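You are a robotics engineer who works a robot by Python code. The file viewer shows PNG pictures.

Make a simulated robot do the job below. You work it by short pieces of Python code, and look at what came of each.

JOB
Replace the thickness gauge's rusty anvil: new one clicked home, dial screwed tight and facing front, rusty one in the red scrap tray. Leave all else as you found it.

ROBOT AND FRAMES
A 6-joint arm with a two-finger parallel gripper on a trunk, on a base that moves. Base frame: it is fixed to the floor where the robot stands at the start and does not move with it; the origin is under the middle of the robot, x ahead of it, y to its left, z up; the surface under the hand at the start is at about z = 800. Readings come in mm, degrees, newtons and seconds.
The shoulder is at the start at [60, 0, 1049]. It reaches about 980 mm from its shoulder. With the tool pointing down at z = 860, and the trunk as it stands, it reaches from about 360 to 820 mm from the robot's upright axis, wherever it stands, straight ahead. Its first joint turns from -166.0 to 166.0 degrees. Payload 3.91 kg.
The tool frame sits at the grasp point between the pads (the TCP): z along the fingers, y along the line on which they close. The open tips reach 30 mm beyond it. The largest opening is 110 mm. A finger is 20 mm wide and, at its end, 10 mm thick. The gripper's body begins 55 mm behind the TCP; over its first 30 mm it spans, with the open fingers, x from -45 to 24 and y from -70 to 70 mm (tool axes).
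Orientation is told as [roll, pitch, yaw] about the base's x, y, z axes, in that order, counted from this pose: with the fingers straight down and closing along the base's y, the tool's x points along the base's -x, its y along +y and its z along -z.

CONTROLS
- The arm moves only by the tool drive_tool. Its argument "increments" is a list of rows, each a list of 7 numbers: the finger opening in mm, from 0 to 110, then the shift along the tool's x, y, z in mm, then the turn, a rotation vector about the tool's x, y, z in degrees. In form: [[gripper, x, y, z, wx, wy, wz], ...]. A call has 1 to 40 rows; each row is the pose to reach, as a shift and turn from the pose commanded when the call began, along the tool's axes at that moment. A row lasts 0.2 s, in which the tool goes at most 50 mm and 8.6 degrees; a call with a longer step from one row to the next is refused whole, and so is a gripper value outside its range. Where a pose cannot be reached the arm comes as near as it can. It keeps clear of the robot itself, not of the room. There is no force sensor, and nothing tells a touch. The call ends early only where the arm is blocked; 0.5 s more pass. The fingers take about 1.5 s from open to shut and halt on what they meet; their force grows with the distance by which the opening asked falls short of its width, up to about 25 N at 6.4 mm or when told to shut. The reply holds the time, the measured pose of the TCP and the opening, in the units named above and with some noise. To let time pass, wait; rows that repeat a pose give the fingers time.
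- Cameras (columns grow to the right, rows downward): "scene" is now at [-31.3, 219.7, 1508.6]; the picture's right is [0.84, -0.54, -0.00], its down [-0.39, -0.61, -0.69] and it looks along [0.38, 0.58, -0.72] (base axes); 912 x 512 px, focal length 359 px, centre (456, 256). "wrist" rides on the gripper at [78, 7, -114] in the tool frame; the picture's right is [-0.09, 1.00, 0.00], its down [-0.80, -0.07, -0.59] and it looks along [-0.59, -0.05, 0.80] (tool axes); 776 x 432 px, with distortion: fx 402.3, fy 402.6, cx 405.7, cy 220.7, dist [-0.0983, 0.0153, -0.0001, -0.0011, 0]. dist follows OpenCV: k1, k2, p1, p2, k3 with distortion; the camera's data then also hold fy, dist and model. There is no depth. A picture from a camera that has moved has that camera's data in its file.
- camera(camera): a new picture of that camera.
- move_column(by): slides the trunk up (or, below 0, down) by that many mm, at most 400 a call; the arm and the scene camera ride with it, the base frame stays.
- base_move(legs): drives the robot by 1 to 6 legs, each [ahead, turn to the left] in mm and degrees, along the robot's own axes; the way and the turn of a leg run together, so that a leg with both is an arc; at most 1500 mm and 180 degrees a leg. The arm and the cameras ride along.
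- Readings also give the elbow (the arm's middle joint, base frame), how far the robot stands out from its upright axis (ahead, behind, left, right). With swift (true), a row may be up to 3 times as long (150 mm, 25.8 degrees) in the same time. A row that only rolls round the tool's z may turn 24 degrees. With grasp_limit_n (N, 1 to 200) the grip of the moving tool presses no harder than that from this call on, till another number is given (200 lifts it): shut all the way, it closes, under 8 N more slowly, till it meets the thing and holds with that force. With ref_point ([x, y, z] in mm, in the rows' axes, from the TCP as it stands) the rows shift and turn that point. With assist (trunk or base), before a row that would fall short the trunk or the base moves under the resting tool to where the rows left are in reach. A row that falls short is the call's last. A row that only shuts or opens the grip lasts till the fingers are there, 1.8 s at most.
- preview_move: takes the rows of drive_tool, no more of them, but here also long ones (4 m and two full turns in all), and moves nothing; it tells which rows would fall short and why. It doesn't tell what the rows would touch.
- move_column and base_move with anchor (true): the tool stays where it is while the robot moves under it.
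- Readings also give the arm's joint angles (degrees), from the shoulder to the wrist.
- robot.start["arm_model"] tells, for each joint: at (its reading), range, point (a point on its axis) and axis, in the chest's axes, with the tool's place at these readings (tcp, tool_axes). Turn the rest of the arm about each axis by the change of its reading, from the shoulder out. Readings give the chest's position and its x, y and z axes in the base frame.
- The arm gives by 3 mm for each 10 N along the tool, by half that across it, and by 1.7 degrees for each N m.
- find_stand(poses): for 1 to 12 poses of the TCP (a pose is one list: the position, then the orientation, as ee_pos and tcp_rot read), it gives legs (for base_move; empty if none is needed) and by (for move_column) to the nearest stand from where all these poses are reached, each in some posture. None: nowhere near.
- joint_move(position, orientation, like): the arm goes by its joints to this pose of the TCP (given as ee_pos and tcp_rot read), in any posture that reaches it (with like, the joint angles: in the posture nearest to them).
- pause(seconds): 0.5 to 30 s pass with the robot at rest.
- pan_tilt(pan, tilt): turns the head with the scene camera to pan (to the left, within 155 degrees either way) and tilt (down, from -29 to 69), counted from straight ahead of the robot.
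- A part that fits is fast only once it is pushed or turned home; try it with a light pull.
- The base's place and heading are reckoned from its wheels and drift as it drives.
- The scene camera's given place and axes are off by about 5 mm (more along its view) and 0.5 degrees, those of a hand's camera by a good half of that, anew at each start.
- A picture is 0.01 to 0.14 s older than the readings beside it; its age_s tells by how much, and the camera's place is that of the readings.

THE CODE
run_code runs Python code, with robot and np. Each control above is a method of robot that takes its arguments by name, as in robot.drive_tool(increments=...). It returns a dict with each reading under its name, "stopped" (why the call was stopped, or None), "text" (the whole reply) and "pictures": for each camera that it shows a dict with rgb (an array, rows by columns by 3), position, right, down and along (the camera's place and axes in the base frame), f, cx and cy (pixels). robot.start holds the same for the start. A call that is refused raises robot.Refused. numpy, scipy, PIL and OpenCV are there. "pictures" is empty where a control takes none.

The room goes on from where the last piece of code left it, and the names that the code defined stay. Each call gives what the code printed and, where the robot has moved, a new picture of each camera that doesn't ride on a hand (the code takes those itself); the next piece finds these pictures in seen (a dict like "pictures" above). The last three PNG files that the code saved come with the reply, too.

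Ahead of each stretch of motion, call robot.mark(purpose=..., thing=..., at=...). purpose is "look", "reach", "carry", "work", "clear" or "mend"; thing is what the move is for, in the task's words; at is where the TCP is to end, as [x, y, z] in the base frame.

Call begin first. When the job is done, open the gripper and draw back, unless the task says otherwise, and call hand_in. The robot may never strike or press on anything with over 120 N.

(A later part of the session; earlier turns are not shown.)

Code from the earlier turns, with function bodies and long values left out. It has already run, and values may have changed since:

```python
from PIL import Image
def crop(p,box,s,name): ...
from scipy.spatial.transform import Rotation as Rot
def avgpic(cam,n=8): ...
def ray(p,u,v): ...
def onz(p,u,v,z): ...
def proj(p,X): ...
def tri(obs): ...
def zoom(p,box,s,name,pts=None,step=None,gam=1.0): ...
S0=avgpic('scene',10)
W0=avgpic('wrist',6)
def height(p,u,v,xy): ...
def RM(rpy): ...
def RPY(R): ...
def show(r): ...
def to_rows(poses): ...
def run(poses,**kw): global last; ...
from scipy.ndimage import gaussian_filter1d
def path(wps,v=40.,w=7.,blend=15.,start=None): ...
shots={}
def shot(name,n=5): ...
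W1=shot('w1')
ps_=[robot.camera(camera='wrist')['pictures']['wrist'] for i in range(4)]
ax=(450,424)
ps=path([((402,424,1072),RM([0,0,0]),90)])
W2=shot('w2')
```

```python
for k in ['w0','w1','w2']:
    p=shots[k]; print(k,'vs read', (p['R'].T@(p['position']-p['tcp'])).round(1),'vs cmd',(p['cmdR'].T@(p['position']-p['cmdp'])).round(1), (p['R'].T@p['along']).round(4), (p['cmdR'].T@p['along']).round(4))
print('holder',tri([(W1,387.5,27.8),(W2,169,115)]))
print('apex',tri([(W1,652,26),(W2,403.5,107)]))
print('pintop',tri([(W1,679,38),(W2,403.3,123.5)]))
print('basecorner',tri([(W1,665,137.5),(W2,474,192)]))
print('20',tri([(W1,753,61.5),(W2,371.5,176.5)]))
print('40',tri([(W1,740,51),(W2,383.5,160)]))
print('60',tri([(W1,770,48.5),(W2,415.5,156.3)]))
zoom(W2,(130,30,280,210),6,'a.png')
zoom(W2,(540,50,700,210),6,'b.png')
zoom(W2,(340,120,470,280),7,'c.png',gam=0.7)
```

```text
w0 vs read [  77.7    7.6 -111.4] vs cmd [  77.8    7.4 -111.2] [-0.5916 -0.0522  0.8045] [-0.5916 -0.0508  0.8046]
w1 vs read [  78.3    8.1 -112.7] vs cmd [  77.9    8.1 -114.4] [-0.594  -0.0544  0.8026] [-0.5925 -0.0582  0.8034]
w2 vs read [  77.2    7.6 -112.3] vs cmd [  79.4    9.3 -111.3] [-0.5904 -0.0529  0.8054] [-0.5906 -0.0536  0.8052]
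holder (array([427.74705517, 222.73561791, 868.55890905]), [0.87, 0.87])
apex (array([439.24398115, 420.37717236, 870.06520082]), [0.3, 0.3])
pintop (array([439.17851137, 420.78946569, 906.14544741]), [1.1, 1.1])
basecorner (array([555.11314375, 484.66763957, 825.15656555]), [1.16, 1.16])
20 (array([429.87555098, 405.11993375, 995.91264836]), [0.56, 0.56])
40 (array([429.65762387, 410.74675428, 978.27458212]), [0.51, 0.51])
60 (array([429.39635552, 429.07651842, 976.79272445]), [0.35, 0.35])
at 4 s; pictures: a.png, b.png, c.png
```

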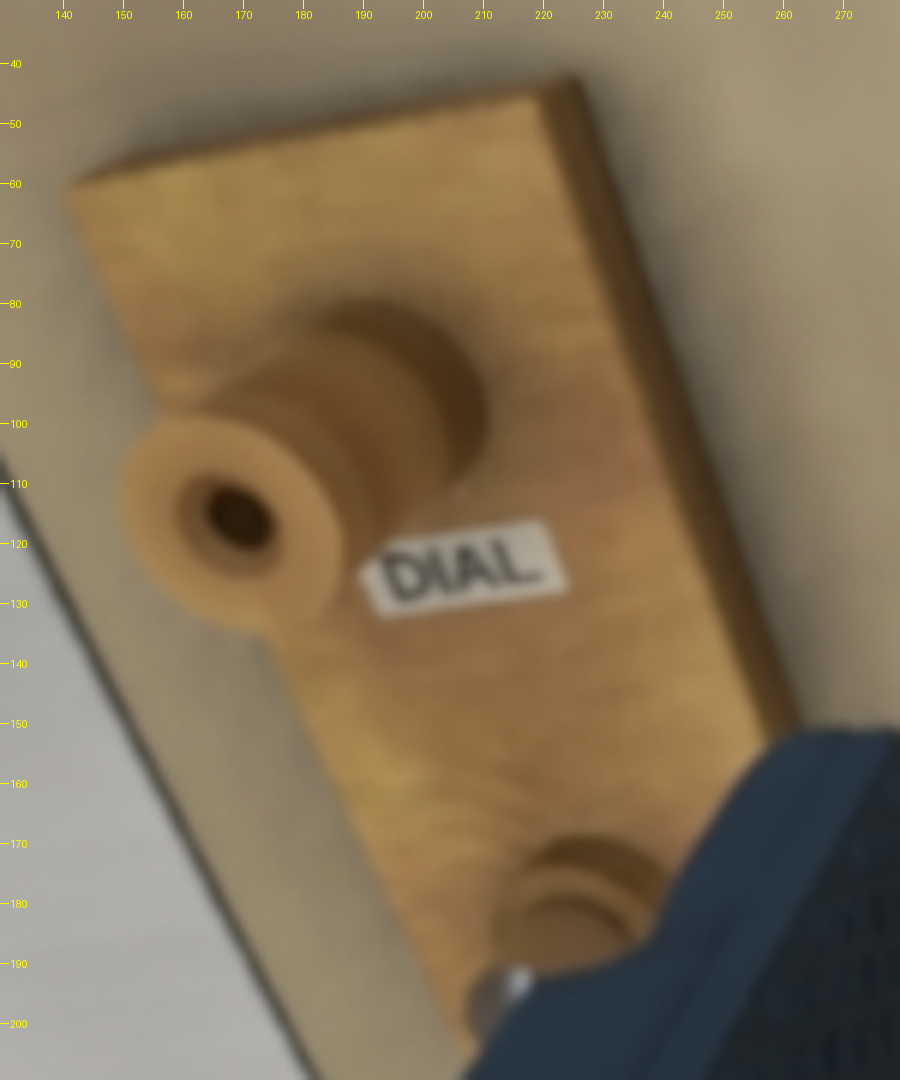

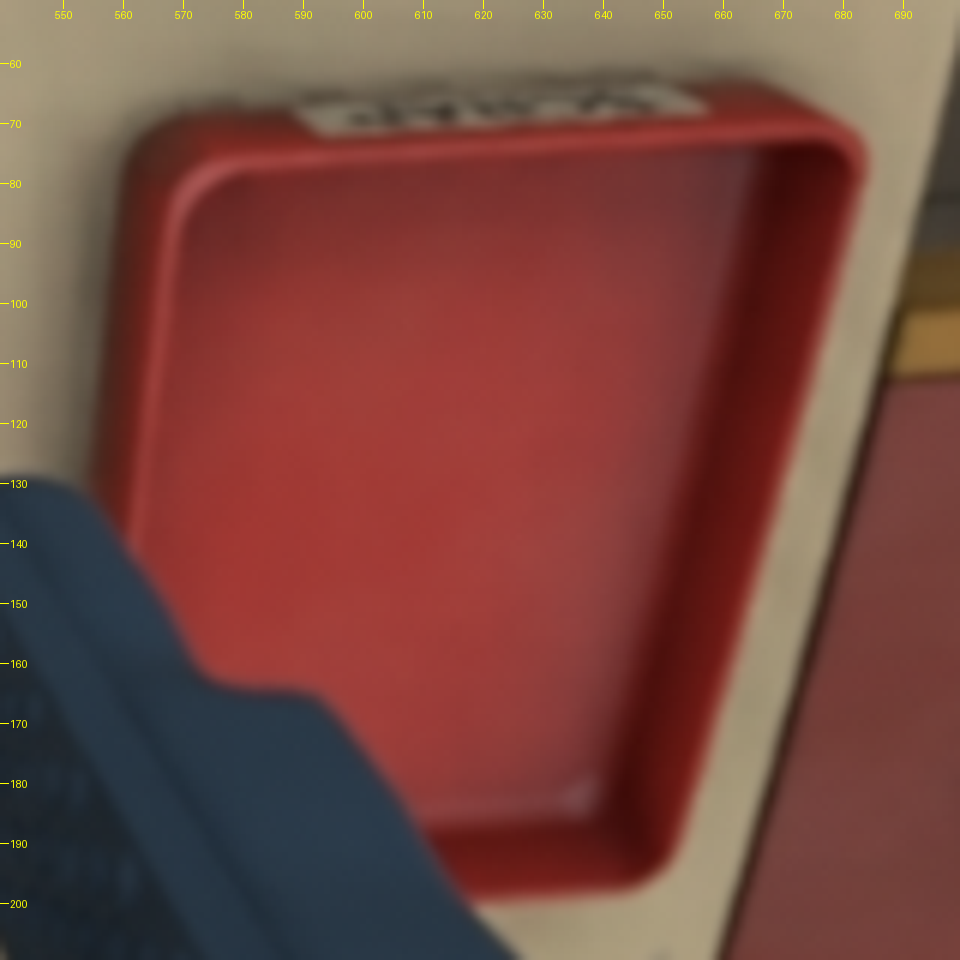

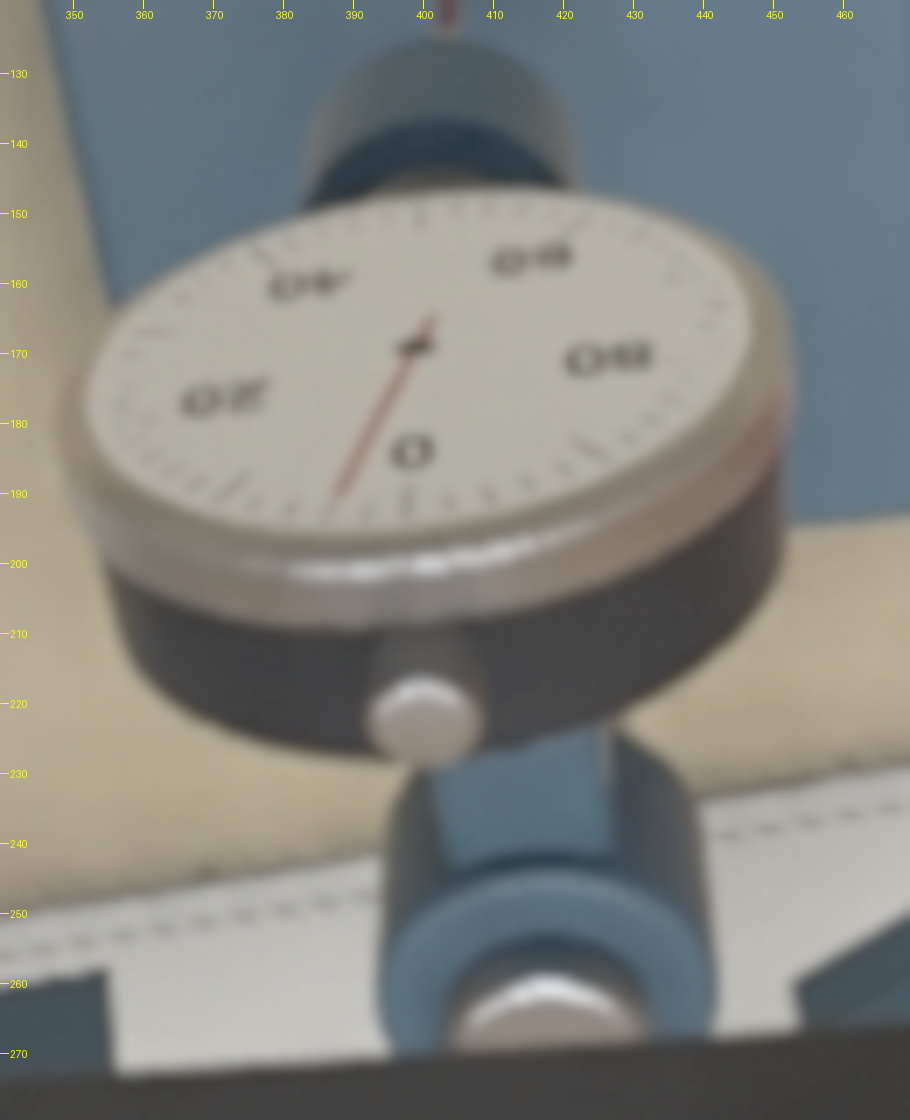

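```python
def camtool(p):
    Rc=np.stack([p['right'],p['down'],p['along']],1)
    return p['R'].T@(p['position']-p['tcp']), p['R'].T@Rc
tc=np.mean([camtool(shots[k])[0] for k in shots],0); Rc=Rot.from_matrix([camtool(shots[k])[1] for k in shots]).mean().as_matrix()
print(tc,Rc)
def toolcam(p,tc=tc,Rc=Rc):
    q=dict(p); q.update(position=tc,right=Rc[:,0],down=Rc[:,1],along=Rc[:,2]); return q
for nm,k in [('a','w0'),('b','w2')]:
    p=shots[k]; g=p['g']
    pts=[[x,s*g/2,z] for x in (-10,10) for s in (-1,1) for z in (30,20,10,0)]
    uv=proj(toolcam(p),pts); print(k,uv[::4].round(1))
    zoom(p,(190,120,320,260),5,'l.png',pts=uv,gam=0.55); zoom(p,(500,110,630,250),5,'r.png',pts=uv,gam=0.55)
    Image.fromarray(np.hstack([np.array(Image.open('l.png')),np.array(Image.open('r.png'))])).save(nm+'.png')
import os; os.remove('l.png'); os.remove('r.png')
```

```text
[  77.72809886    7.74738573 -112.13546622] [[-8.81483572e-02 -8.01092406e-01 -5.92014209e-01]
 [ 9.96106942e-01 -7.03485186e-02 -5.31229252e-02]
 [ 9.09049358e-04 -5.94392162e-01  8.04174814e-01]]
w0 [[277.2 197.7]
 [539.  178.1]
 [263.7 155.7]
 [544.2 133.3]]
w2 [[295.6 196.2]
 [519.5 179.5]
 [283.3 153.9]
 [523.3 134.7]]
at 4 s; pictures: a.png, b.png
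```

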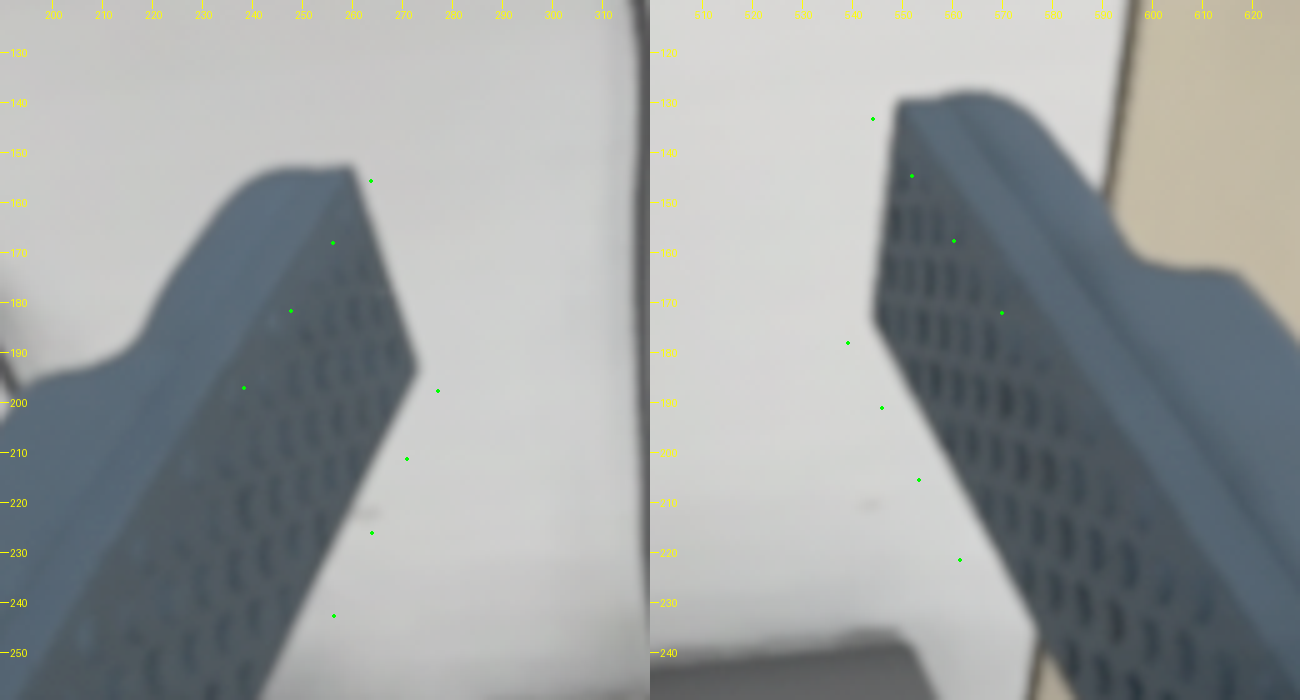

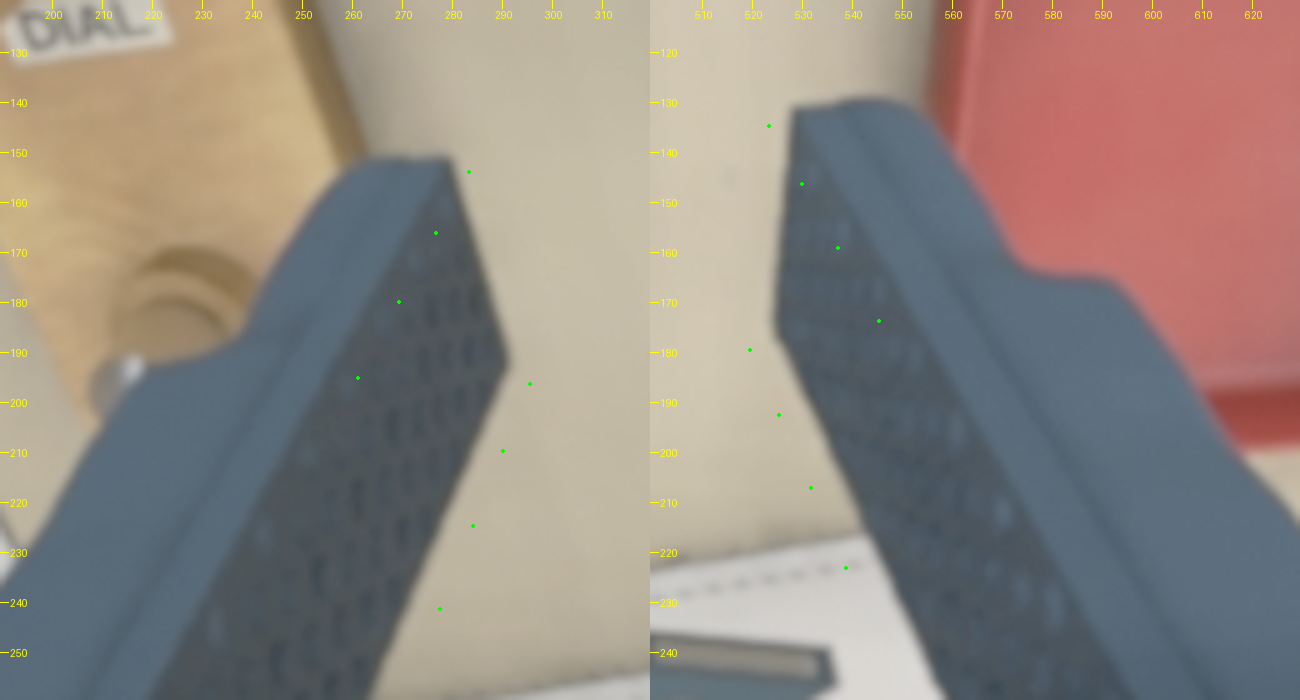

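```python
from scipy.optimize import least_squares
from scipy.ndimage import map_coordinates, gaussian_filter
ax=(439.2,420.5)
for n,(u,v) in dict(cap=(400,222.3),ring=(404.3,93),conebase=(404,102.5)).items(): print(n,height(W2,u,v,ax))
def circ(c,r,n=(0,0,1),a=None):
    n=np.array(n,float);n/=np.linalg.norm(n)
    e1=np.array([1.,0,0]) if abs(n[2])>.7 else np.cross([0,0,1.],n)
    e1=e1-n*(e1@n);e1/=np.linalg.norm(e1);e2=np.cross(n,e1)
    a=np.radians(np.arange(0,360,6) if a is None else np.array(a))
    return np.array(c)+r*(np.outer(np.cos(a),e1)+np.outer(np.sin(a),e2))
def edges(p,P,Pn,rng=3,sign=0,minc=2.5):
    """P: 3D pts, Pn: 3D pts slightly along tangent. returns idx, edge uv"""
    uv=proj(p,P); t=proj(p,Pn)-uv; t/=np.linalg.norm(t,axis=1)[:,None]; nn=np.stack([t[:,1],-t[:,0]],1)
    img=p['rgb'].astype(float); s=np.arange(-rng,rng+.01,.1); out=[];idx=[];ns=[]
    for i in range(len(uv)):
        if not(3<uv[i,0]<img.shape[1]-4 and 3<uv[i,1]<img.shape[0]-4): continue
        prof=0
        for o in (-.7,0,.7):
            q=uv[i]+o*t[i]+np.outer(s,nn[i])
            prof=prof+np.stack([map_coordinates(img[...,c],[q[:,1],q[:,0]],order=1,mode='nearest') for c in range(3)],1)/3
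        d=gaussian_filter1d(prof,6,axis=0,order=1,mode='nearest')*10
        m=np.linalg.norm(d,axis=1)/1.732
        j=np.argmax(m)
        if 4<j<len(s)-5 and m[j]>minc: out.append(uv[i]+s[j]*nn[i]); idx.append(i); ns.append(nn[i])
    return np.array(idx,int),np.array(out).reshape(-1,2),np.array(ns).reshape(-1,2)
def fitcirc(views,model,x0,iters=3,rng=3,minc=2.5,prior=None):
    """views: list of (pic, angles); model(x,angles)->3D pts"""
    x=np.array(x0,float)
    for it in range(iters):
        ob=[]
        for p,a in views:
            a=np.array(a,float); i,e,nn=edges(p,model(x,a),model(x,a+1),rng if it==0 else min(rng,2),minc=minc); ob.append((p,a[i],e,nn))
        def f(y):
            r=[((proj(p,model(y,a))-e)*nn).sum(1) for p,a,e,nn in ob if len(a)]
            if prior is not None: r.append((y-np.array(x0))*np.array(prior))
            return np.concatenate(r)
        s=least_squares(f,x,loss='soft_l1',f_scale=.3); x=s.x
    return x,float(np.sqrt(np.mean(s.fun**2))),ob
A=np.arange(0,360,5)
face=lambda x,a: circ(x[:3],x[3],(np.cos(np.radians(x[4])),np.sin(np.radians(x[4])),0),a)
xf,rms,ob=fitcirc([(W1,A),(W2,A)],face,[429.6,420.2,991,26,2]); print('face',xf.round(2),rms)
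hor=lambda x,a: circ(x[:3],x[3],(0,0,1),a)
xc,rms,_=fitcirc([(W1,A),(W2,A)],hor,[439.2,420.5,863,10]); print('cone base',xc.round(2),rms)
xr,rms,_=fitcirc([(W1,np.arange(130,300,5)),(W2,np.arange(60,300,5))],hor,[439.2,420.5,836,15]); print('ring',xr.round(2),rms)
xh,rms,_=fitcirc([(W1,A),(W2,A)],hor,[427.7,222.5,871,17]); print('holder',xh.round(2),rms)
xn,rms,_=fitcirc([(W1,A),(W0,A)],hor,[523,227,859,10]); print('new cone base',xn.round(2),rms)
P=np.r_[face(xf,A),hor(xc,A),hor(xr,A),hor(xh,A),hor(xn,A)]
zoom(W2,(340,60,470,240),6,'a.png',pts=proj(W2,P),gam=.7); zoom(W1,(600,0,776,130),6,'b.png',pts=proj(W1,P),gam=.7); zoom(W1,(340,0,470,170),5,'c.png',pts=proj(W1,P),gam=.7)
```

```text
cap [ 439.1  419.9 1025.4]
ring [439.2 420.7 835. ]
conebase [439.2 420.6 859. ]
face [429.85 419.67 988.95  26.28   2.39] 0.6178914375428239
cone base [439.23 420.9  862.54  10.86] 0.6331158338892697
ring [438.55 420.79 839.63  15.06] 0.2827115824989283
holder [428.11 223.08 871.78  16.1 ] 0.42729025750696165
new cone base [522.66 227.   857.5   10.96] 0.24056283081248464
at 4 s; pictures: a.png, b.png, c.png
```

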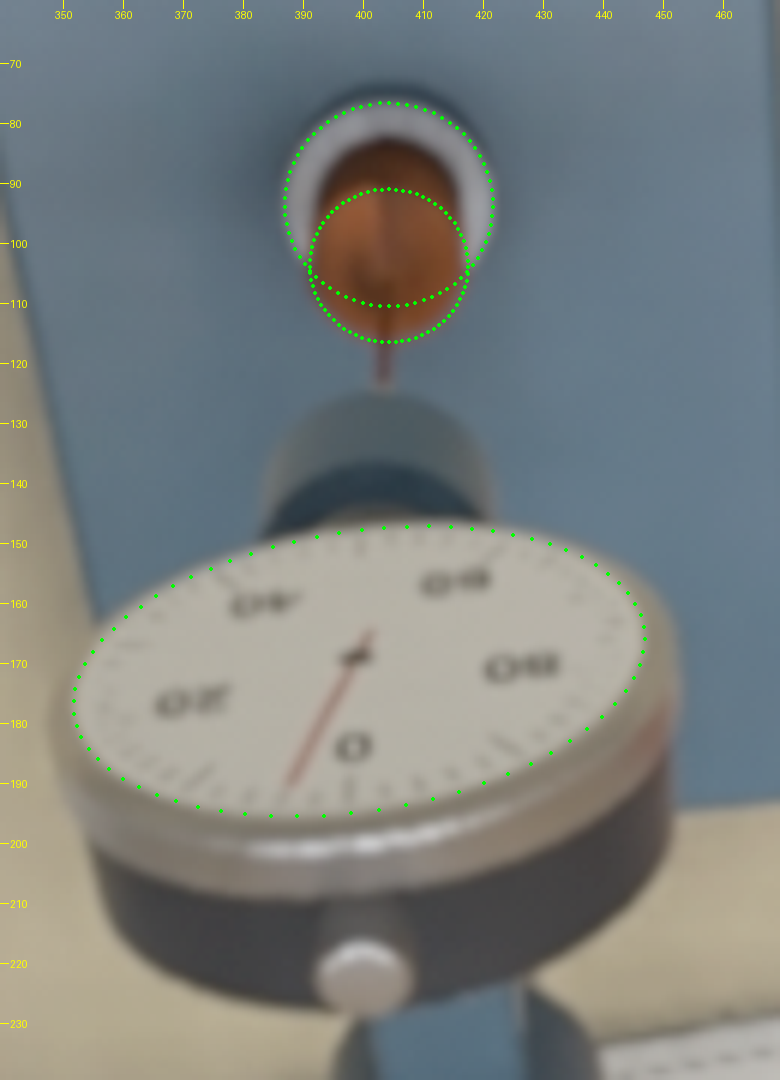

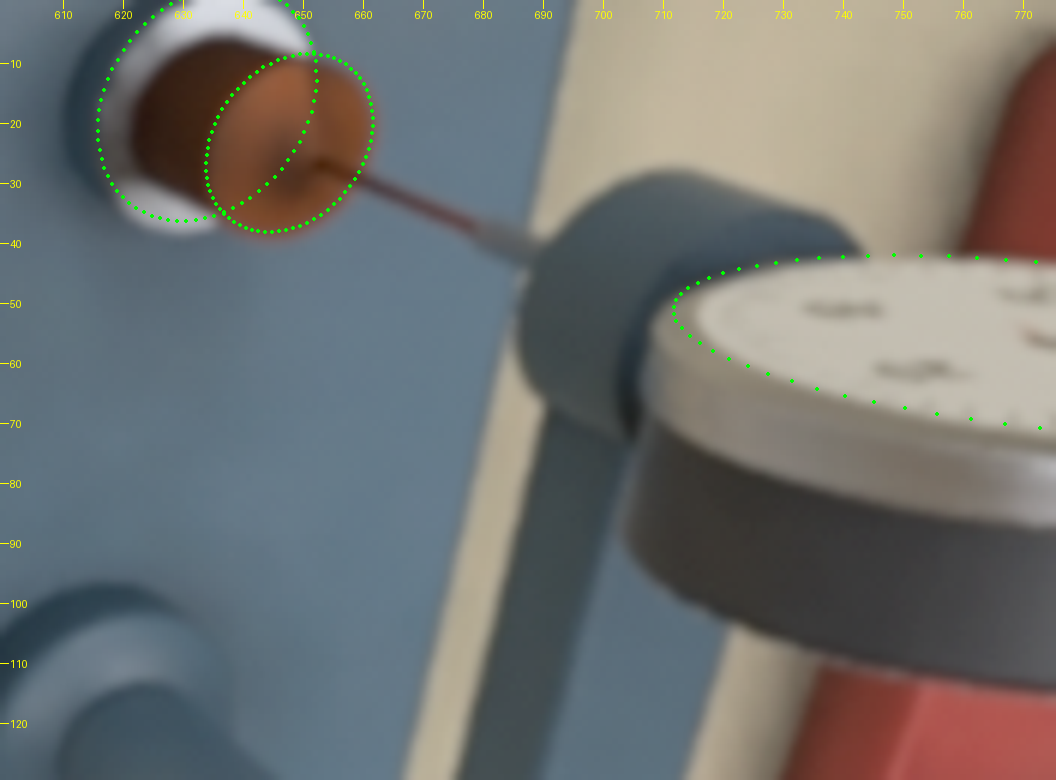

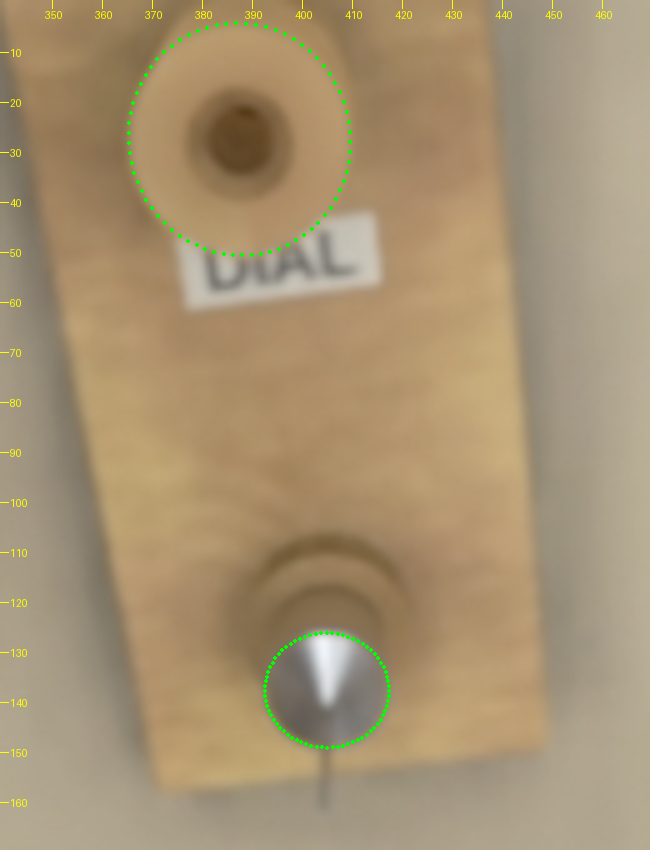

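```python
ps=path([((439,420.3,1065),RM([0,0,-88]),46)],w=7.5)
robot.mark(purpose='reach',thing='dial',at=[439,420.3,1000])
run(ps)
W3=shot('w3'); zoom(W3,(0,0,776,432),1.8,'a.png'); zoom(W3,(290,0,520,260),4.5,'b.png',gam=0.8)
def truepose(p=None):
    if p is None: p=robot.camera(camera='wrist')['pictures']['wrist']
    Rw=np.stack([p['right'],p['down'],p['along']],1); R=Rot.from_matrix(Rw@Rc.T).as_matrix()
    return p['position']-R@tc, R
t,R=truepose(W3); print(t.round(2),RPY(R).round(2),camtool(W3)[0])
```

```text
{'stopped': None, 'time': 7.7, 'ee_pos': [439.4, 420.0, 1063.5], 'tcp_rot': [-0.3, 0.0, -88.0], 'grip_width': 47.0, 'joint angles': [-47.8, 26.9, 0.0, 87.6, 0.2, 65.7, 135.7]} chest [1.1, 0.4, 1049.2]
  err [ 0.4 -0.3 -1.5] [-0.01  0.3   0.  ]
[ 440.67  419.99 1065.15] [ -0.09  -0.13 -87.95] [  77.92900589    8.53031136 -113.64622224]
at 8 s; pictures: scene, a.png, b.png
```

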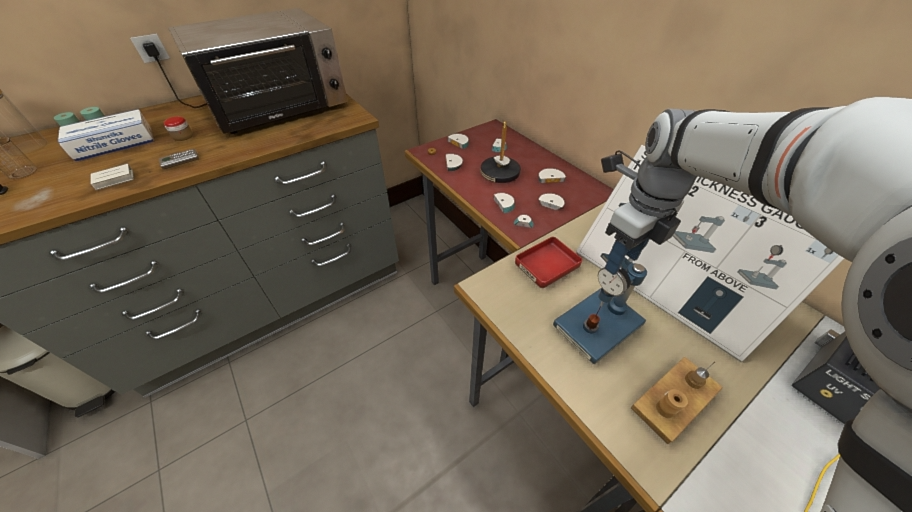

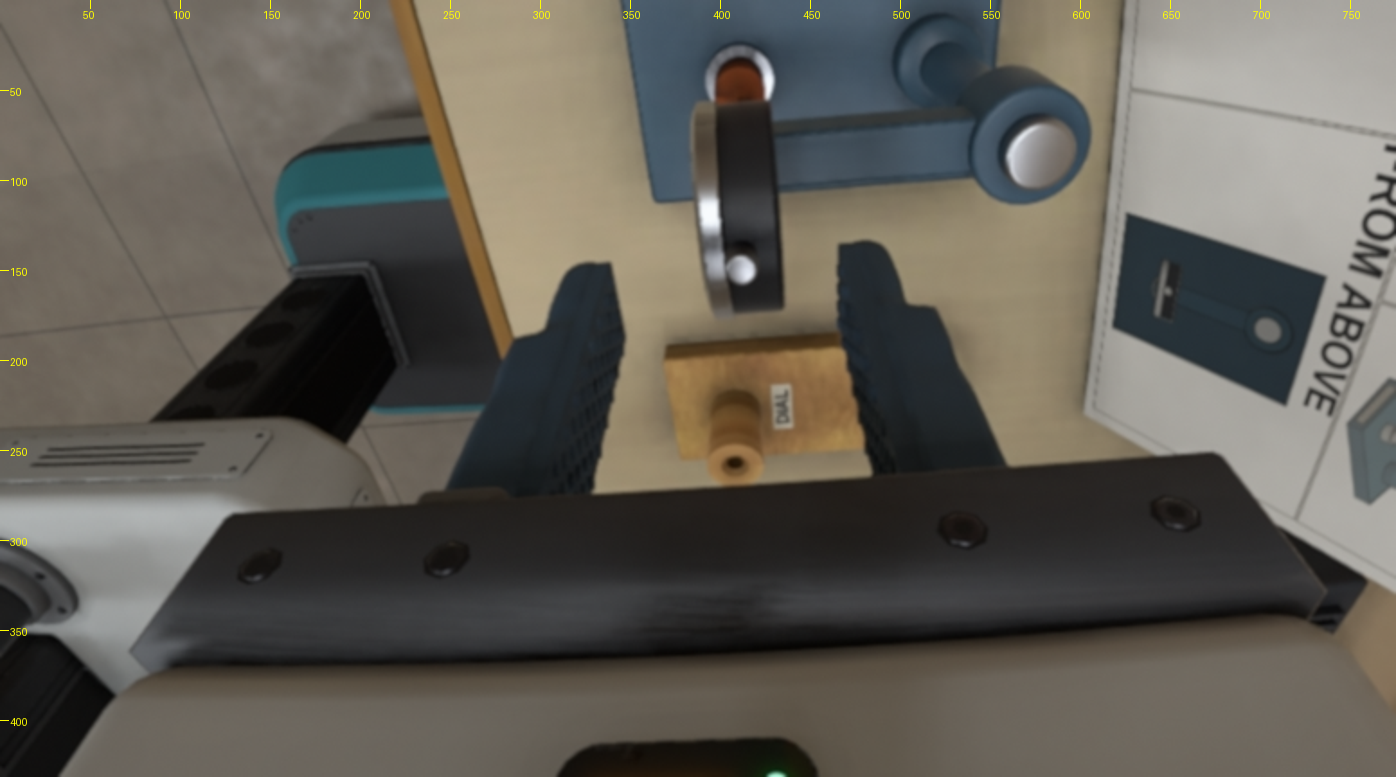

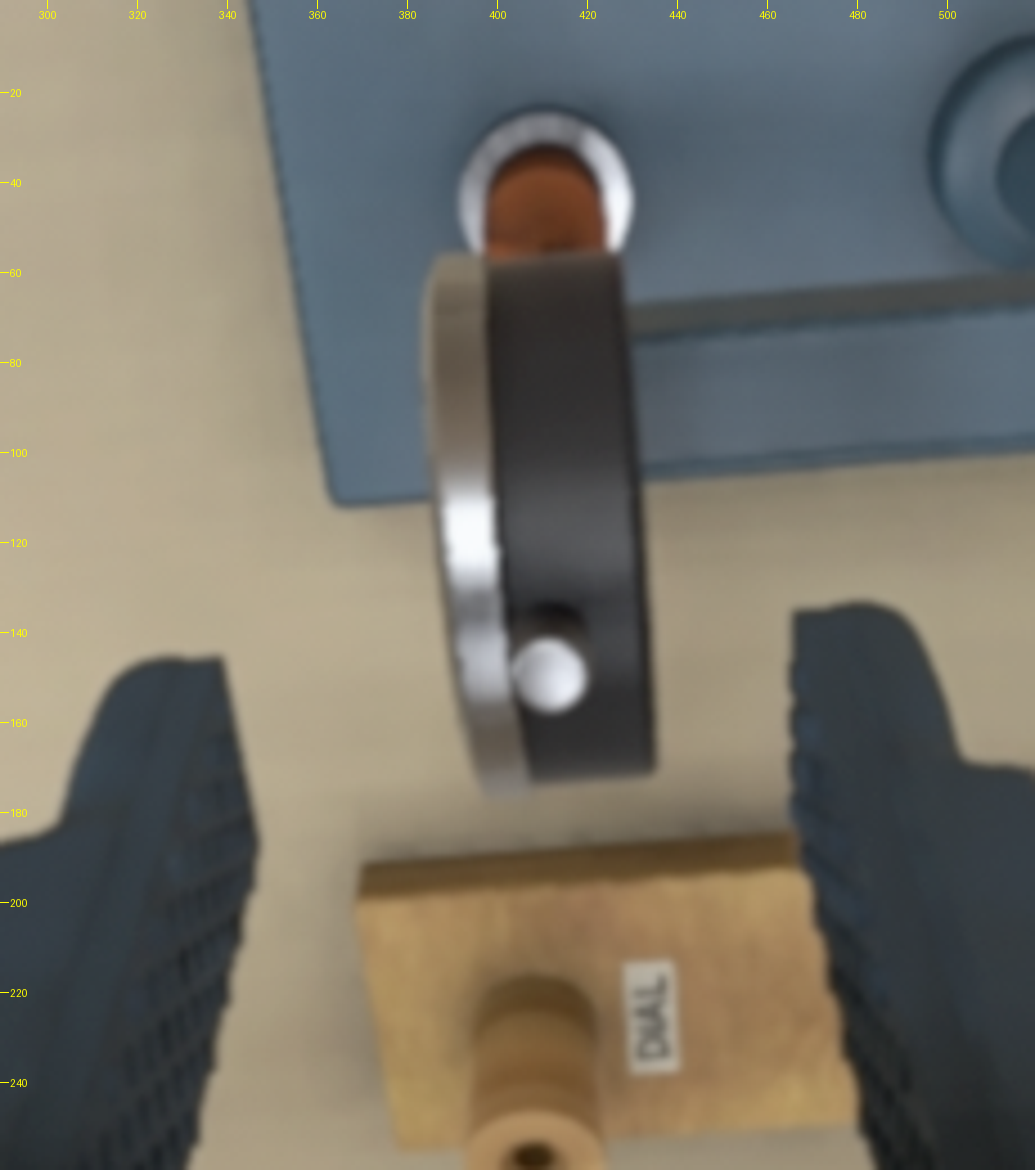

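```python
zoom(W3,(360,180,490,280),8,'a.png',gam=.8)
zoom(W3,(480,0,640,130),6,'b.png',gam=.8)
zoom(W3,(370,15,450,185),7,'c.png',gam=.7)
def ctr2d(p,c,r,a=A,rng=3):
    z=c[2]
    x,rms,_=fitcirc([(p,a)],lambda x,a:circ([x[0],x[1],z],x[2],(0,0,1),a),[c[0],c[1],r],rng=rng)
    return proj(p,[x[0],x[1],z])[0],x,rms
for nm,p,c,r,a in [('ring1',W1,xr,15.3,np.arange(60,300,5)),('ring2',W2,xr,15.3,np.arange(60,300,5)),('ring3',W3,xr,15.3,np.arange(-20,200,5)),('hold1',W1,xh,16,A),('hold2',W2,xh,16,A),('hold3',W3,xh,16,A),
   ('cap2',W2,[439.1,419.9,1025.4],3.6,A),('cap3',W3,[439.1,419.9,1025.4],3.6,A)]:
    uv,x,rms=ctr2d(p,c[:3],r,a,rng=4); print(nm,uv.round(2),x.round(2),round(rms,2))
```

```text
ring1 [633.66  18.4 ] [439.54 420.66  14.97] 0.37
ring2 [404.3   93.86] [438.44 420.79  15.04] 0.12
ring3 [407.33  47.9 ] [442.34 420.41  13.92] 0.78
hold1 [387.53  28.36] [428.41 223.14  16.17] 0.43
hold2 [168.   117.39] [427.72 223.    15.95] 0.18
hold3 [400.64 260.84] [425.38 221.05  14.37] 0.86
cap2 [400.12 222.95] [439.57 419.96   3.78] 0.39
cap3 [397.96 154.16] [438.14 420.55   3.27] 0.8
at 8 s; pictures: a.png, b.png, c.png
```

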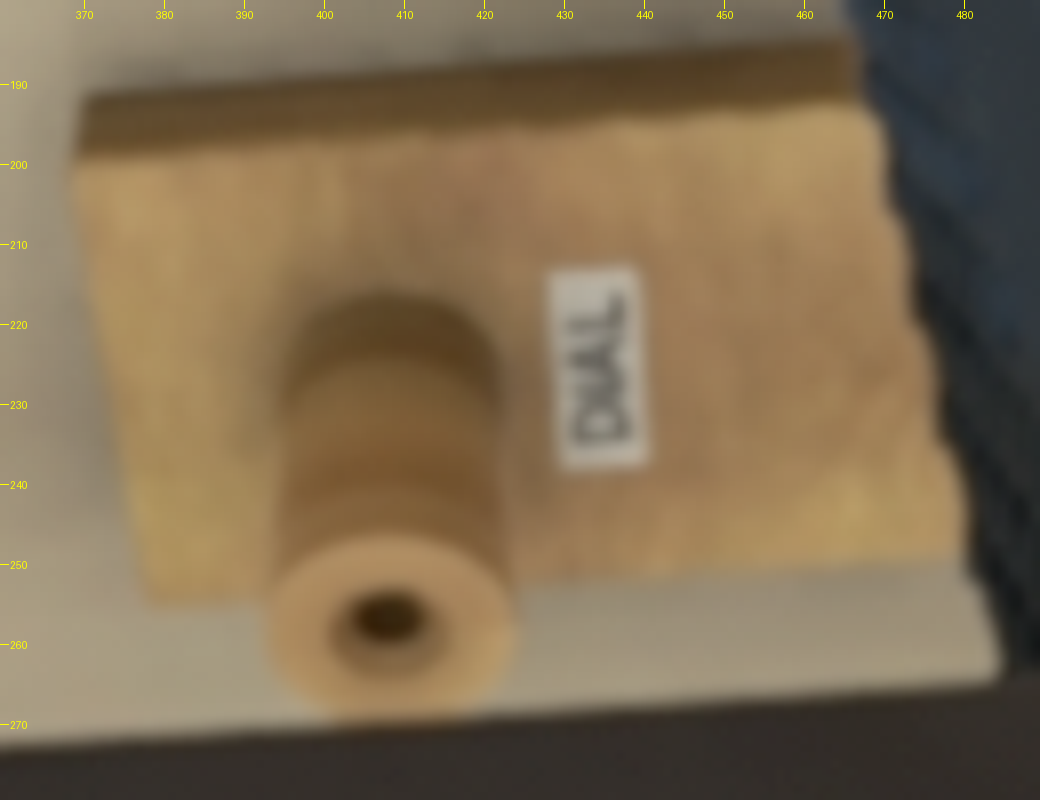

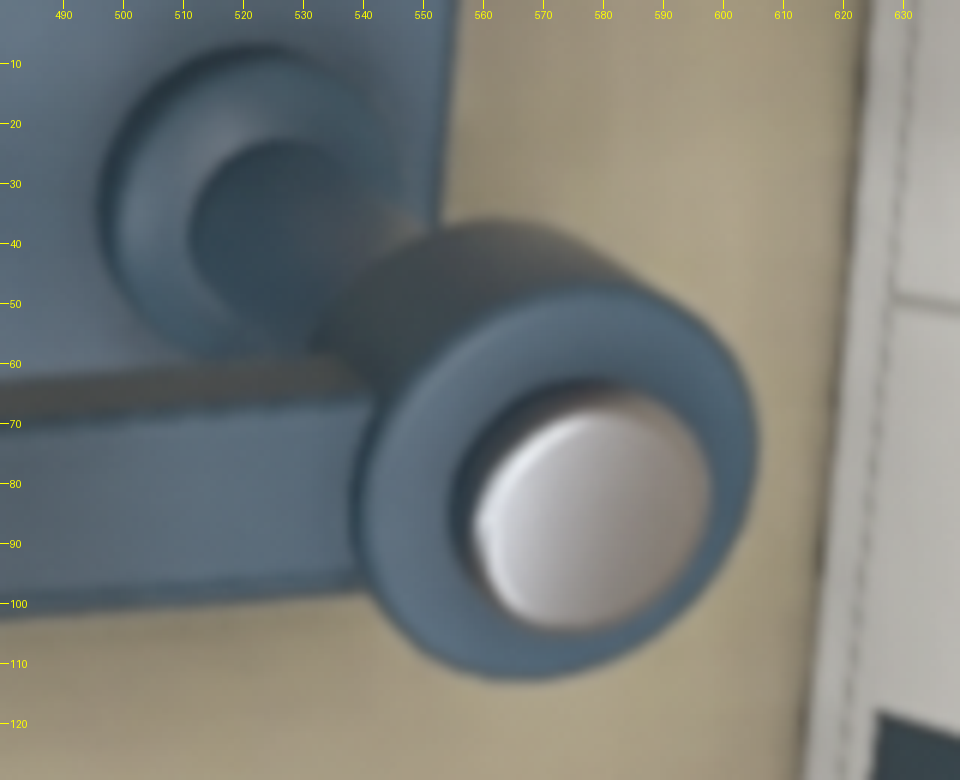

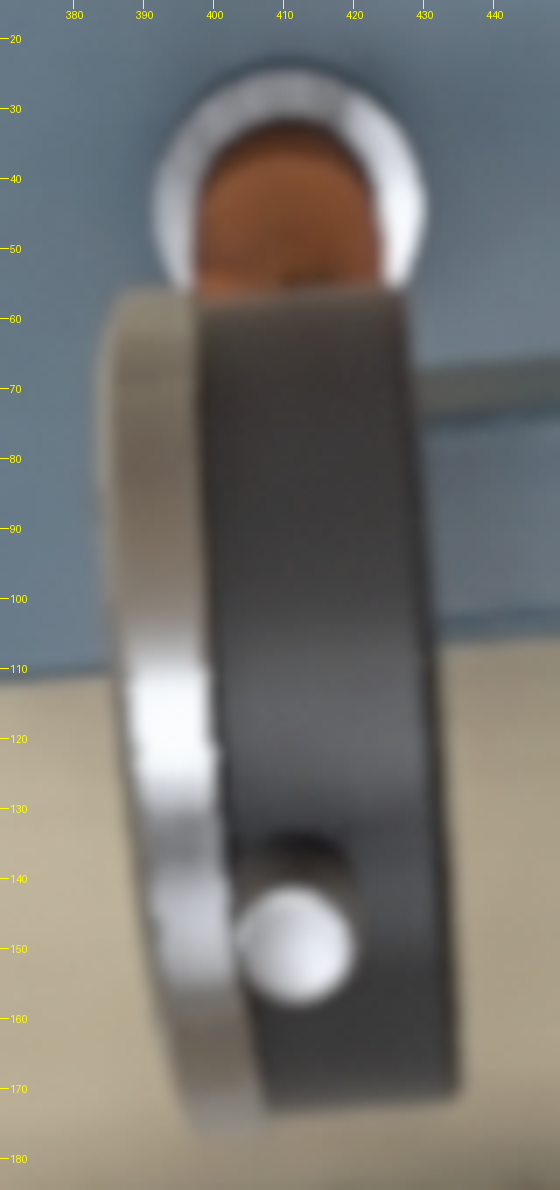

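```python
OBS={
'cap':[('w2',400.1,222.6),('w3',411.4,149.6)],
'ring':[('w1',633.9,19.6),('w2',404.3,93.8),('w3',410.8,44.3)],
'hold':[('w1',387.5,28.2),('w2',168.0,117.3),('w3',408.3,258.3)],
'lab1':[('w1',414,41.5),('w2',220,116),('w3',427.7,213.3)],
'lab2':[('w1',415.6,56),('w2',224.3,128),('w3',438.8,212.6)],
'lab3':[('w1',376.5,61.5),('w2',192.7,132.4),('w3',440.6,237.5)],
'st1':[('w2',218.5,45.5),('w3',368.4,199.5)],
'st2':[('w2',140,60.5),('w3',377.5,255.4)],
'st3':[('w1',371.5,157.7),('w0',662,118.7)],
'st4':[('w1',449.3,149.5),('w0',751,111)],
'newcone':[('w1',404.8,137.5),('w0',750.2,88.7)],
'colcap':[('w1',694,196.2),('w3',578,86)],
'apex':[('w1',652,26),('w2',403.5,107)],
'gb1':[('w2',329.3,40.5),('w3',362.6,112.3)],
'n20':[('w1',753,61.5),('w2',371.5,176.5)],
'n40':[('w1',740,51),('w2',383.5,160)],
}
def corr(p,m,d=None):
    """m: mount error (shift in tool axes, rotvec deg in camera axes); d: per-view tool pose error"""
    q=dict(p); Rw=np.stack([p['right'],p['down'],p['along']],1); Rt=Rw@Rc.T
    pos=p['position']+Rt@m[:3]; Rw=Rw@Rot.from_rotvec(m[3:6],degrees=True).as_matrix()
    if d is not None:
        t=p['position']-Rt@tc; D=Rot.from_rotvec(d[3:6],degrees=True).as_matrix()
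        pos=t+d[:3]+D@(pos-t); Rw=D@Rw
    q.update(position=pos,right=Rw[:,0],down=Rw[:,1],along=Rw[:,2]); return q
def BA(OBS,sp=.5,sr=.1,spx=.5,fing=None,verbose=True):
    names=list(OBS); views=sorted({v for n in names for v,_,_ in OBS[n]})
    X0=np.array([tri([(shots[v],u,w) for v,u,w in OBS[n]])[0] for n in names])
    nv=len(views)
    def f(x):
        m=x[:6]; D=x[6:6+6*nv].reshape(-1,6); X=x[6+6*nv:].reshape(-1,3)
        cams={v:corr(shots[v],m,D[i]) for i,v in enumerate(views)}
        r=[m[:3]/2.5,m[3:]/.35,(D/np.array([sp]*3+[sr]*3)).ravel()]
        for n,Xi in zip(names,X):
            for v,u,w in OBS[n]: r.append((proj(cams[v],Xi)[0]-(u,w))/spx)
        return np.concatenate(r)
    s=least_squares(f,np.r_[np.zeros(6+6*nv),X0.ravel()],loss='soft_l1',f_scale=2)
    x=s.x; C=np.linalg.inv(s.jac.T@s.jac)
    m=x[:6]; D=x[6:6+6*nv].reshape(-1,6); X=x[6+6*nv:].reshape(-1,3)
    if verbose:
        print('mount',m.round(2),'sd',np.sqrt(np.diag(C))[:6].round(2),'cost',round(s.cost,1))
        for v,d in zip(views,D): print(v,d.round(2))
        for n,Xi in zip(names,X):
            print(n,Xi.round(1),[ (proj(corr(shots[v],m,D[views.index(v)]),Xi)[0]-(u,w)).round(1).tolist() for v,u,w in OBS[n]])
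    return m,dict(zip(views,D)),dict(zip(names,X))
m,D,X=BA(OBS)
m2,D2,X2=BA(OBS,sp=.05,sr=.01)
```

```text
mount [-3.66 -0.51 -0.    0.   -0.22 -0.14] sd [1.27 0.86 2.5  0.21 0.14 0.12] cost 4.8
w0 [ 0.11  0.01  0.05  0.01 -0.01 -0.02]
w1 [-0.23 -0.1  -0.11 -0.02  0.04  0.03]
w2 [ 0.18  0.14  0.05 -0.01 -0.03 -0.  ]
w3 [-0.07 -0.05  0.01  0.01  0.01 -0.  ]
cap [ 442.7  418.9 1026. ] [[0.1, -0.1], [0.0, 0.1]]
ring [443.3 419.  837.8] [[-0.2, -0.5], [0.3, 0.5], [0.1, 0.1]]
hold [431.4 221.1 872.4] [[0.0, 0.1], [0.0, -0.1], [-0.0, 0.1]]
lab1 [453.5 238.9 820.4] [[0.0, 0.0], [0.0, -0.1], [0.1, 0.1]]
lab2 [465.7 239.4 820.8] [[0.1, 0.0], [0.1, -0.2], [0.2, 0.2]]
lab3 [467.4 204.6 820.4] [[-0.0, -0.1], [-0.1, 0.1], [-0.0, -0.1]]
st1 [390.2 257.8 816.9] [[-0.0, 0.0], [-0.0, -0.0]]
st2 [393.  181.3 820.9] [[-0.0, 0.0], [-0.0, -0.1]]
st3 [561.8 187.1 820.2] [[0.0, 0.1], [-0.0, -0.1]]
st4 [559.  265.8 820.2] [[-0.0, -0.1], [0.0, 0.1]]
newcone [525.6 224.7 857. ] [[-0.0, -0.1], [0.0, 0.1]]
colcap [533.1 422.7 964.6] [[-0.0, 0.1], [-0.1, -0.0]]
apex [442.8 418.4 869.2] [[0.1, 0.3], [-0.1, -0.3]]
gb1 [395.8 358.2 822.7] [[-0.3, 0.2], [-0.2, -0.3]]
n20 [433.6 403.7 995.3] [[-0.0, -0.1], [0.0, 0.1]]
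n40 [433.3 409.2 977.6] [[-0.0, -0.0], [0.0, 0.0]]
mount [-4.88 -1.18 -0.14  0.2  -0.09 -0.25] sd [1.03 0.59 2.5  0.17 0.1  0.05] cost 10.8
w0 [ 0.02  0.    0.01  0.   -0.   -0.  ]
w1 [-0.04 -0.01 -0.02 -0.    0.01  0.  ]
w2 [ 0.02  0.01  0.01  0.   -0.    0.  ]
w3 [-0. -0.  0. -0.  0. -0.]
cap [ 442.5  418.7 1026.7] [[0.0, -0.0], [0.0, 0.0]]
ring [443.2 419.  838. ] [[-0.2, -0.6], [0.4, 0.8], [-0.1, 0.1]]
hold [432.  221.  871.9] [[-0.0, 0.0], [0.1, -0.1], [-0.0, 0.1]]
lab1 [453.9 239.  819.8] [[-0.1, -0.0], [0.1, 0.1], [-0.0, 0.1]]
lab2 [466.1 239.5 820.2] [[-0.0, -0.1], [0.2, -0.1], [0.1, 0.2]]
lab3 [468.  204.6 819.6] [[-0.1, -0.1], [0.0, 0.3], [-0.1, -0.1]]
st1 [390.6 257.1 815.5] [[0.0, -0.0], [0.0, 0.0]]
st2 [393.6 180.3 819.2] [[0.0, -0.0], [0.0, 0.0]]
st3 [561.8 187.5 819.7] [[-0.1, -0.4], [0.0, 0.3]]
st4 [558.7 266.1 819.9] [[-0.1, -0.7], [0.1, 0.6]]
newcone [525.5 224.9 856.8] [[-0.1, -0.7], [0.1, 0.5]]
colcap [532.9 422.5 964.9] [[0.0, -0.2], [0.1, 0.1]]
apex [442.7 418.3 869.4] [[0.0, 0.1], [-0.0, -0.1]]
gb1 [395.9 357.8 821.8] [[-0.3, 0.2], [-0.2, -0.4]]
n20 [433.9 403.5 995.4] [[-0.1, -0.3], [0.1, 0.4]]
n40 [433.6 409.1 977.7] [[-0.1, -0.2], [0.1, 0.3]]
at 8 s; pictures: none, as the robot has not moved
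```

```python
FING=[(110.1,10,-1,260.1,152.5),(110.1,-10,-1,273.3,193.5),(110.1,10,1,548.9,129.5),(110.1,-10,1,544.1,173.5),
(93.9,10,-1,279.7,150.9),(93.9,-10,-1,291.5,191.9),(93.9,10,1,527.9,130.7),(93.9,-10,1,524.1,175.1),
(47.0,10,-1,338.5,145.3),(47.0,-10,-1,347,187),(47.0,10,1,465.5,135)]
def tcam(m):
    q=dict(W0); Rw=Rc@Rot.from_rotvec(m[3:6],degrees=True).as_matrix()
    q.update(position=tc+m[:3],right=Rw[:,0],down=Rw[:,1],along=Rw[:,2]); return q
def BA(OBS,sp=.5,sr=.1,spx=.5,verbose=True):
    names=list(OBS); views=sorted({v for n in names for v,_,_ in OBS[n]})
    X0=np.array([tri([(shots[v],u,w) for v,u,w in OBS[n]])[0] for n in names])
    nv=len(views)
    def f(x):
        m=x[:6]; F=x[6:9]; D=x[9:9+6*nv].reshape(-1,6); X=x[9+6*nv:].reshape(-1,3)
        cams={v:corr(shots[v],m,D[i]) for i,v in enumerate(views)}
        r=[m[:3]/2.5,m[3:]/.35,F/np.array([2,.7,.5]),(D/np.array([sp]*3+[sr]*3)).ravel()]
        q=tcam(m)
        for g,xx,s,u,v in FING: r.append((proj(q,[xx*(1+F[2]/10),s*(g+F[0])/2,30+F[1]])[0]-(u,v))/.7)
        for n,Xi in zip(names,X):
            for v,u,w in OBS[n]: r.append((proj(cams[v],Xi)[0]-(u,w))/spx)
        return np.concatenate(r)
    s=least_squares(f,np.r_[np.zeros(9+6*nv),X0.ravel()],loss='soft_l1',f_scale=2)
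    x=s.x; C=np.linalg.inv(s.jac.T@s.jac)
    m=x[:6]; D=x[9:9+6*nv].reshape(-1,6); X=x[9+6*nv:].reshape(-1,3)
    if verbose:
        print('mount',m.round(2),'F',x[6:9].round(2),'sd',np.sqrt(np.diag(C))[:9].round(2),'cost',round(s.cost,1))
        for v,d in zip(views,D): print(v,d.round(2))
        for n,Xi in zip(names,X):
            print(n,Xi.round(1),[ (proj(corr(shots[v],m,D[views.index(v)]),Xi)[0]-(u,w)).round(1).tolist() for v,u,w in OBS[n]])
    return m,dict(zip(views,D)),dict(zip(names,X))
m,D,X=BA(OBS)
C3=corr(W3,m,D['w3'])
t,R=truepose(W3)
print('cap in tool',(R.T@(X['cap']-t)).round(2))
zc=X['cap'][2]-37
for n,(u,v,z) in dict(back_near=(428,57,zc+8),back_far=(435.3,171.5,zc+19),back_top=(432,112,zc+28),front_top=(386.5,112,zc+27),seam_near=(397.5,58,zc+8),seam_far=(407,173,zc+19)).items(): print(n,onz(C3,u,v,z).round(1))
```

```text
mount [-2.58  0.65  1.89 -0.14 -0.32 -0.1 ] F [ 1.49 -0.14 -0.45] sd [0.67 0.39 0.99 0.18 0.12 0.08 0.51 0.68 0.11] cost 8.0
w0 [ 0.13  0.01  0.06  0.01 -0.02 -0.03]
w1 [-0.13 -0.21 -0.04 -0.02  0.04  0.01]
w2 [ 0.42  0.07  0.13  0.   -0.05  0.01]
w3 [-0.42  0.13 -0.14  0.01  0.03 -0.01]
cap [ 443.1  419.5 1023.3] [[0.0, -0.0], [0.0, 0.0]]
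ring [443.5 419.5 836. ] [[-0.1, -0.6], [0.3, 0.5], [0.1, 0.1]]
hold [431.1 221.6 871. ] [[-0.0, 0.2], [0.1, -0.1], [-0.2, 0.1]]
lab1 [453.3 239.4 819.1] [[0.0, -0.0], [0.0, -0.1], [0.1, 0.1]]
lab2 [465.5 239.8 819.5] [[0.1, -0.0], [0.1, -0.3], [0.2, 0.3]]
lab3 [467.2 205.1 819.2] [[-0.0, -0.1], [-0.1, 0.1], [0.0, -0.1]]
st1 [390.1 258.5 815.7] [[-0.0, 0.0], [-0.0, -0.0]]
st2 [392.7 182.1 819.9] [[-0.1, 0.1], [-0.1, -0.1]]
st3 [561.6 187.3 818.9] [[0.0, 0.1], [-0.0, -0.1]]
st4 [559.1 266.1 818.6] [[-0.0, -0.1], [0.0, 0.1]]
newcone [525.5 225.1 855.4] [[-0.0, -0.1], [0.0, 0.1]]
colcap [533.3 423.4 962.7] [[-0.1, 0.3], [-0.2, -0.1]]
apex [442.9 418.9 867.4] [[0.1, 0.3], [-0.1, -0.3]]
gb1 [395.9 358.7 821.1] [[-0.3, 0.2], [-0.2, -0.3]]
n20 [433.3 404.3 993.4] [[-0.0, -0.1], [0.0, 0.1]]
n40 [433.2 409.9 975.7] [[-0.0, -0.0], [0.0, 0.0]]
cap in tool [-0.48  2.52 41.82]
back_near [451.9 449.4 994.3]
back_far [ 453.8  398.2 1005.3]
back_top [ 452.4  432.  1014.3]
front_top [ 433.3  432.6 1013.3]
seam_near [438.6 449.7 994.3]
seam_far [ 440.1  398.1 1005.3]
at 8 s; pictures: none, as the robot has not moved
```

```python
ps=path([((442.4,419.7,1045),RM([0,0,-88]),38),((442.4,419.7,998),RM([0,0,-88]),32)],v=28)
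robot.mark(purpose='reach',thing='dial',at=[442.4,419.7,998])
run(ps)
W4=shot('w4'); zoom(W4,(0,0,776,432),1.8,'a.png'); zoom(W4,(320,60,500,300),4.5,'b.png',gam=0.8)
t,R=truepose(W4); print(t.round(2),RPY(R).round(2),camtool(W4)[0])
print(proj(corr(W4,m),X['cap']),proj(tcam(m),[0,0,t[2]-X['cap'][2]]))
```

```text
{'stopped': None, 'time': 8.8, 'ee_pos': [443.1, 420.2, 996.3], 'tcp_rot': [-0.2, 0.0, -88.0], 'grip_width': 32.6, 'joint angles': [-47.6, 31.2, 0.0, 91.8, 0.2, 57.1, 135.4]} chest [1.1, 0.5, 1049.2]
  err [ 0.7  0.5 -1.7] [-0.01  0.2  -0.  ]
[443.78 422.65 997.14] [-1.70e-01 -4.00e-02 -8.79e+01] [  80.24505454    8.31166778 -112.92970114]
[[400.17562232 266.70672768]] [[401.95487806 258.37369737]]
at 9 s; pictures: scene, a.png, b.png
```

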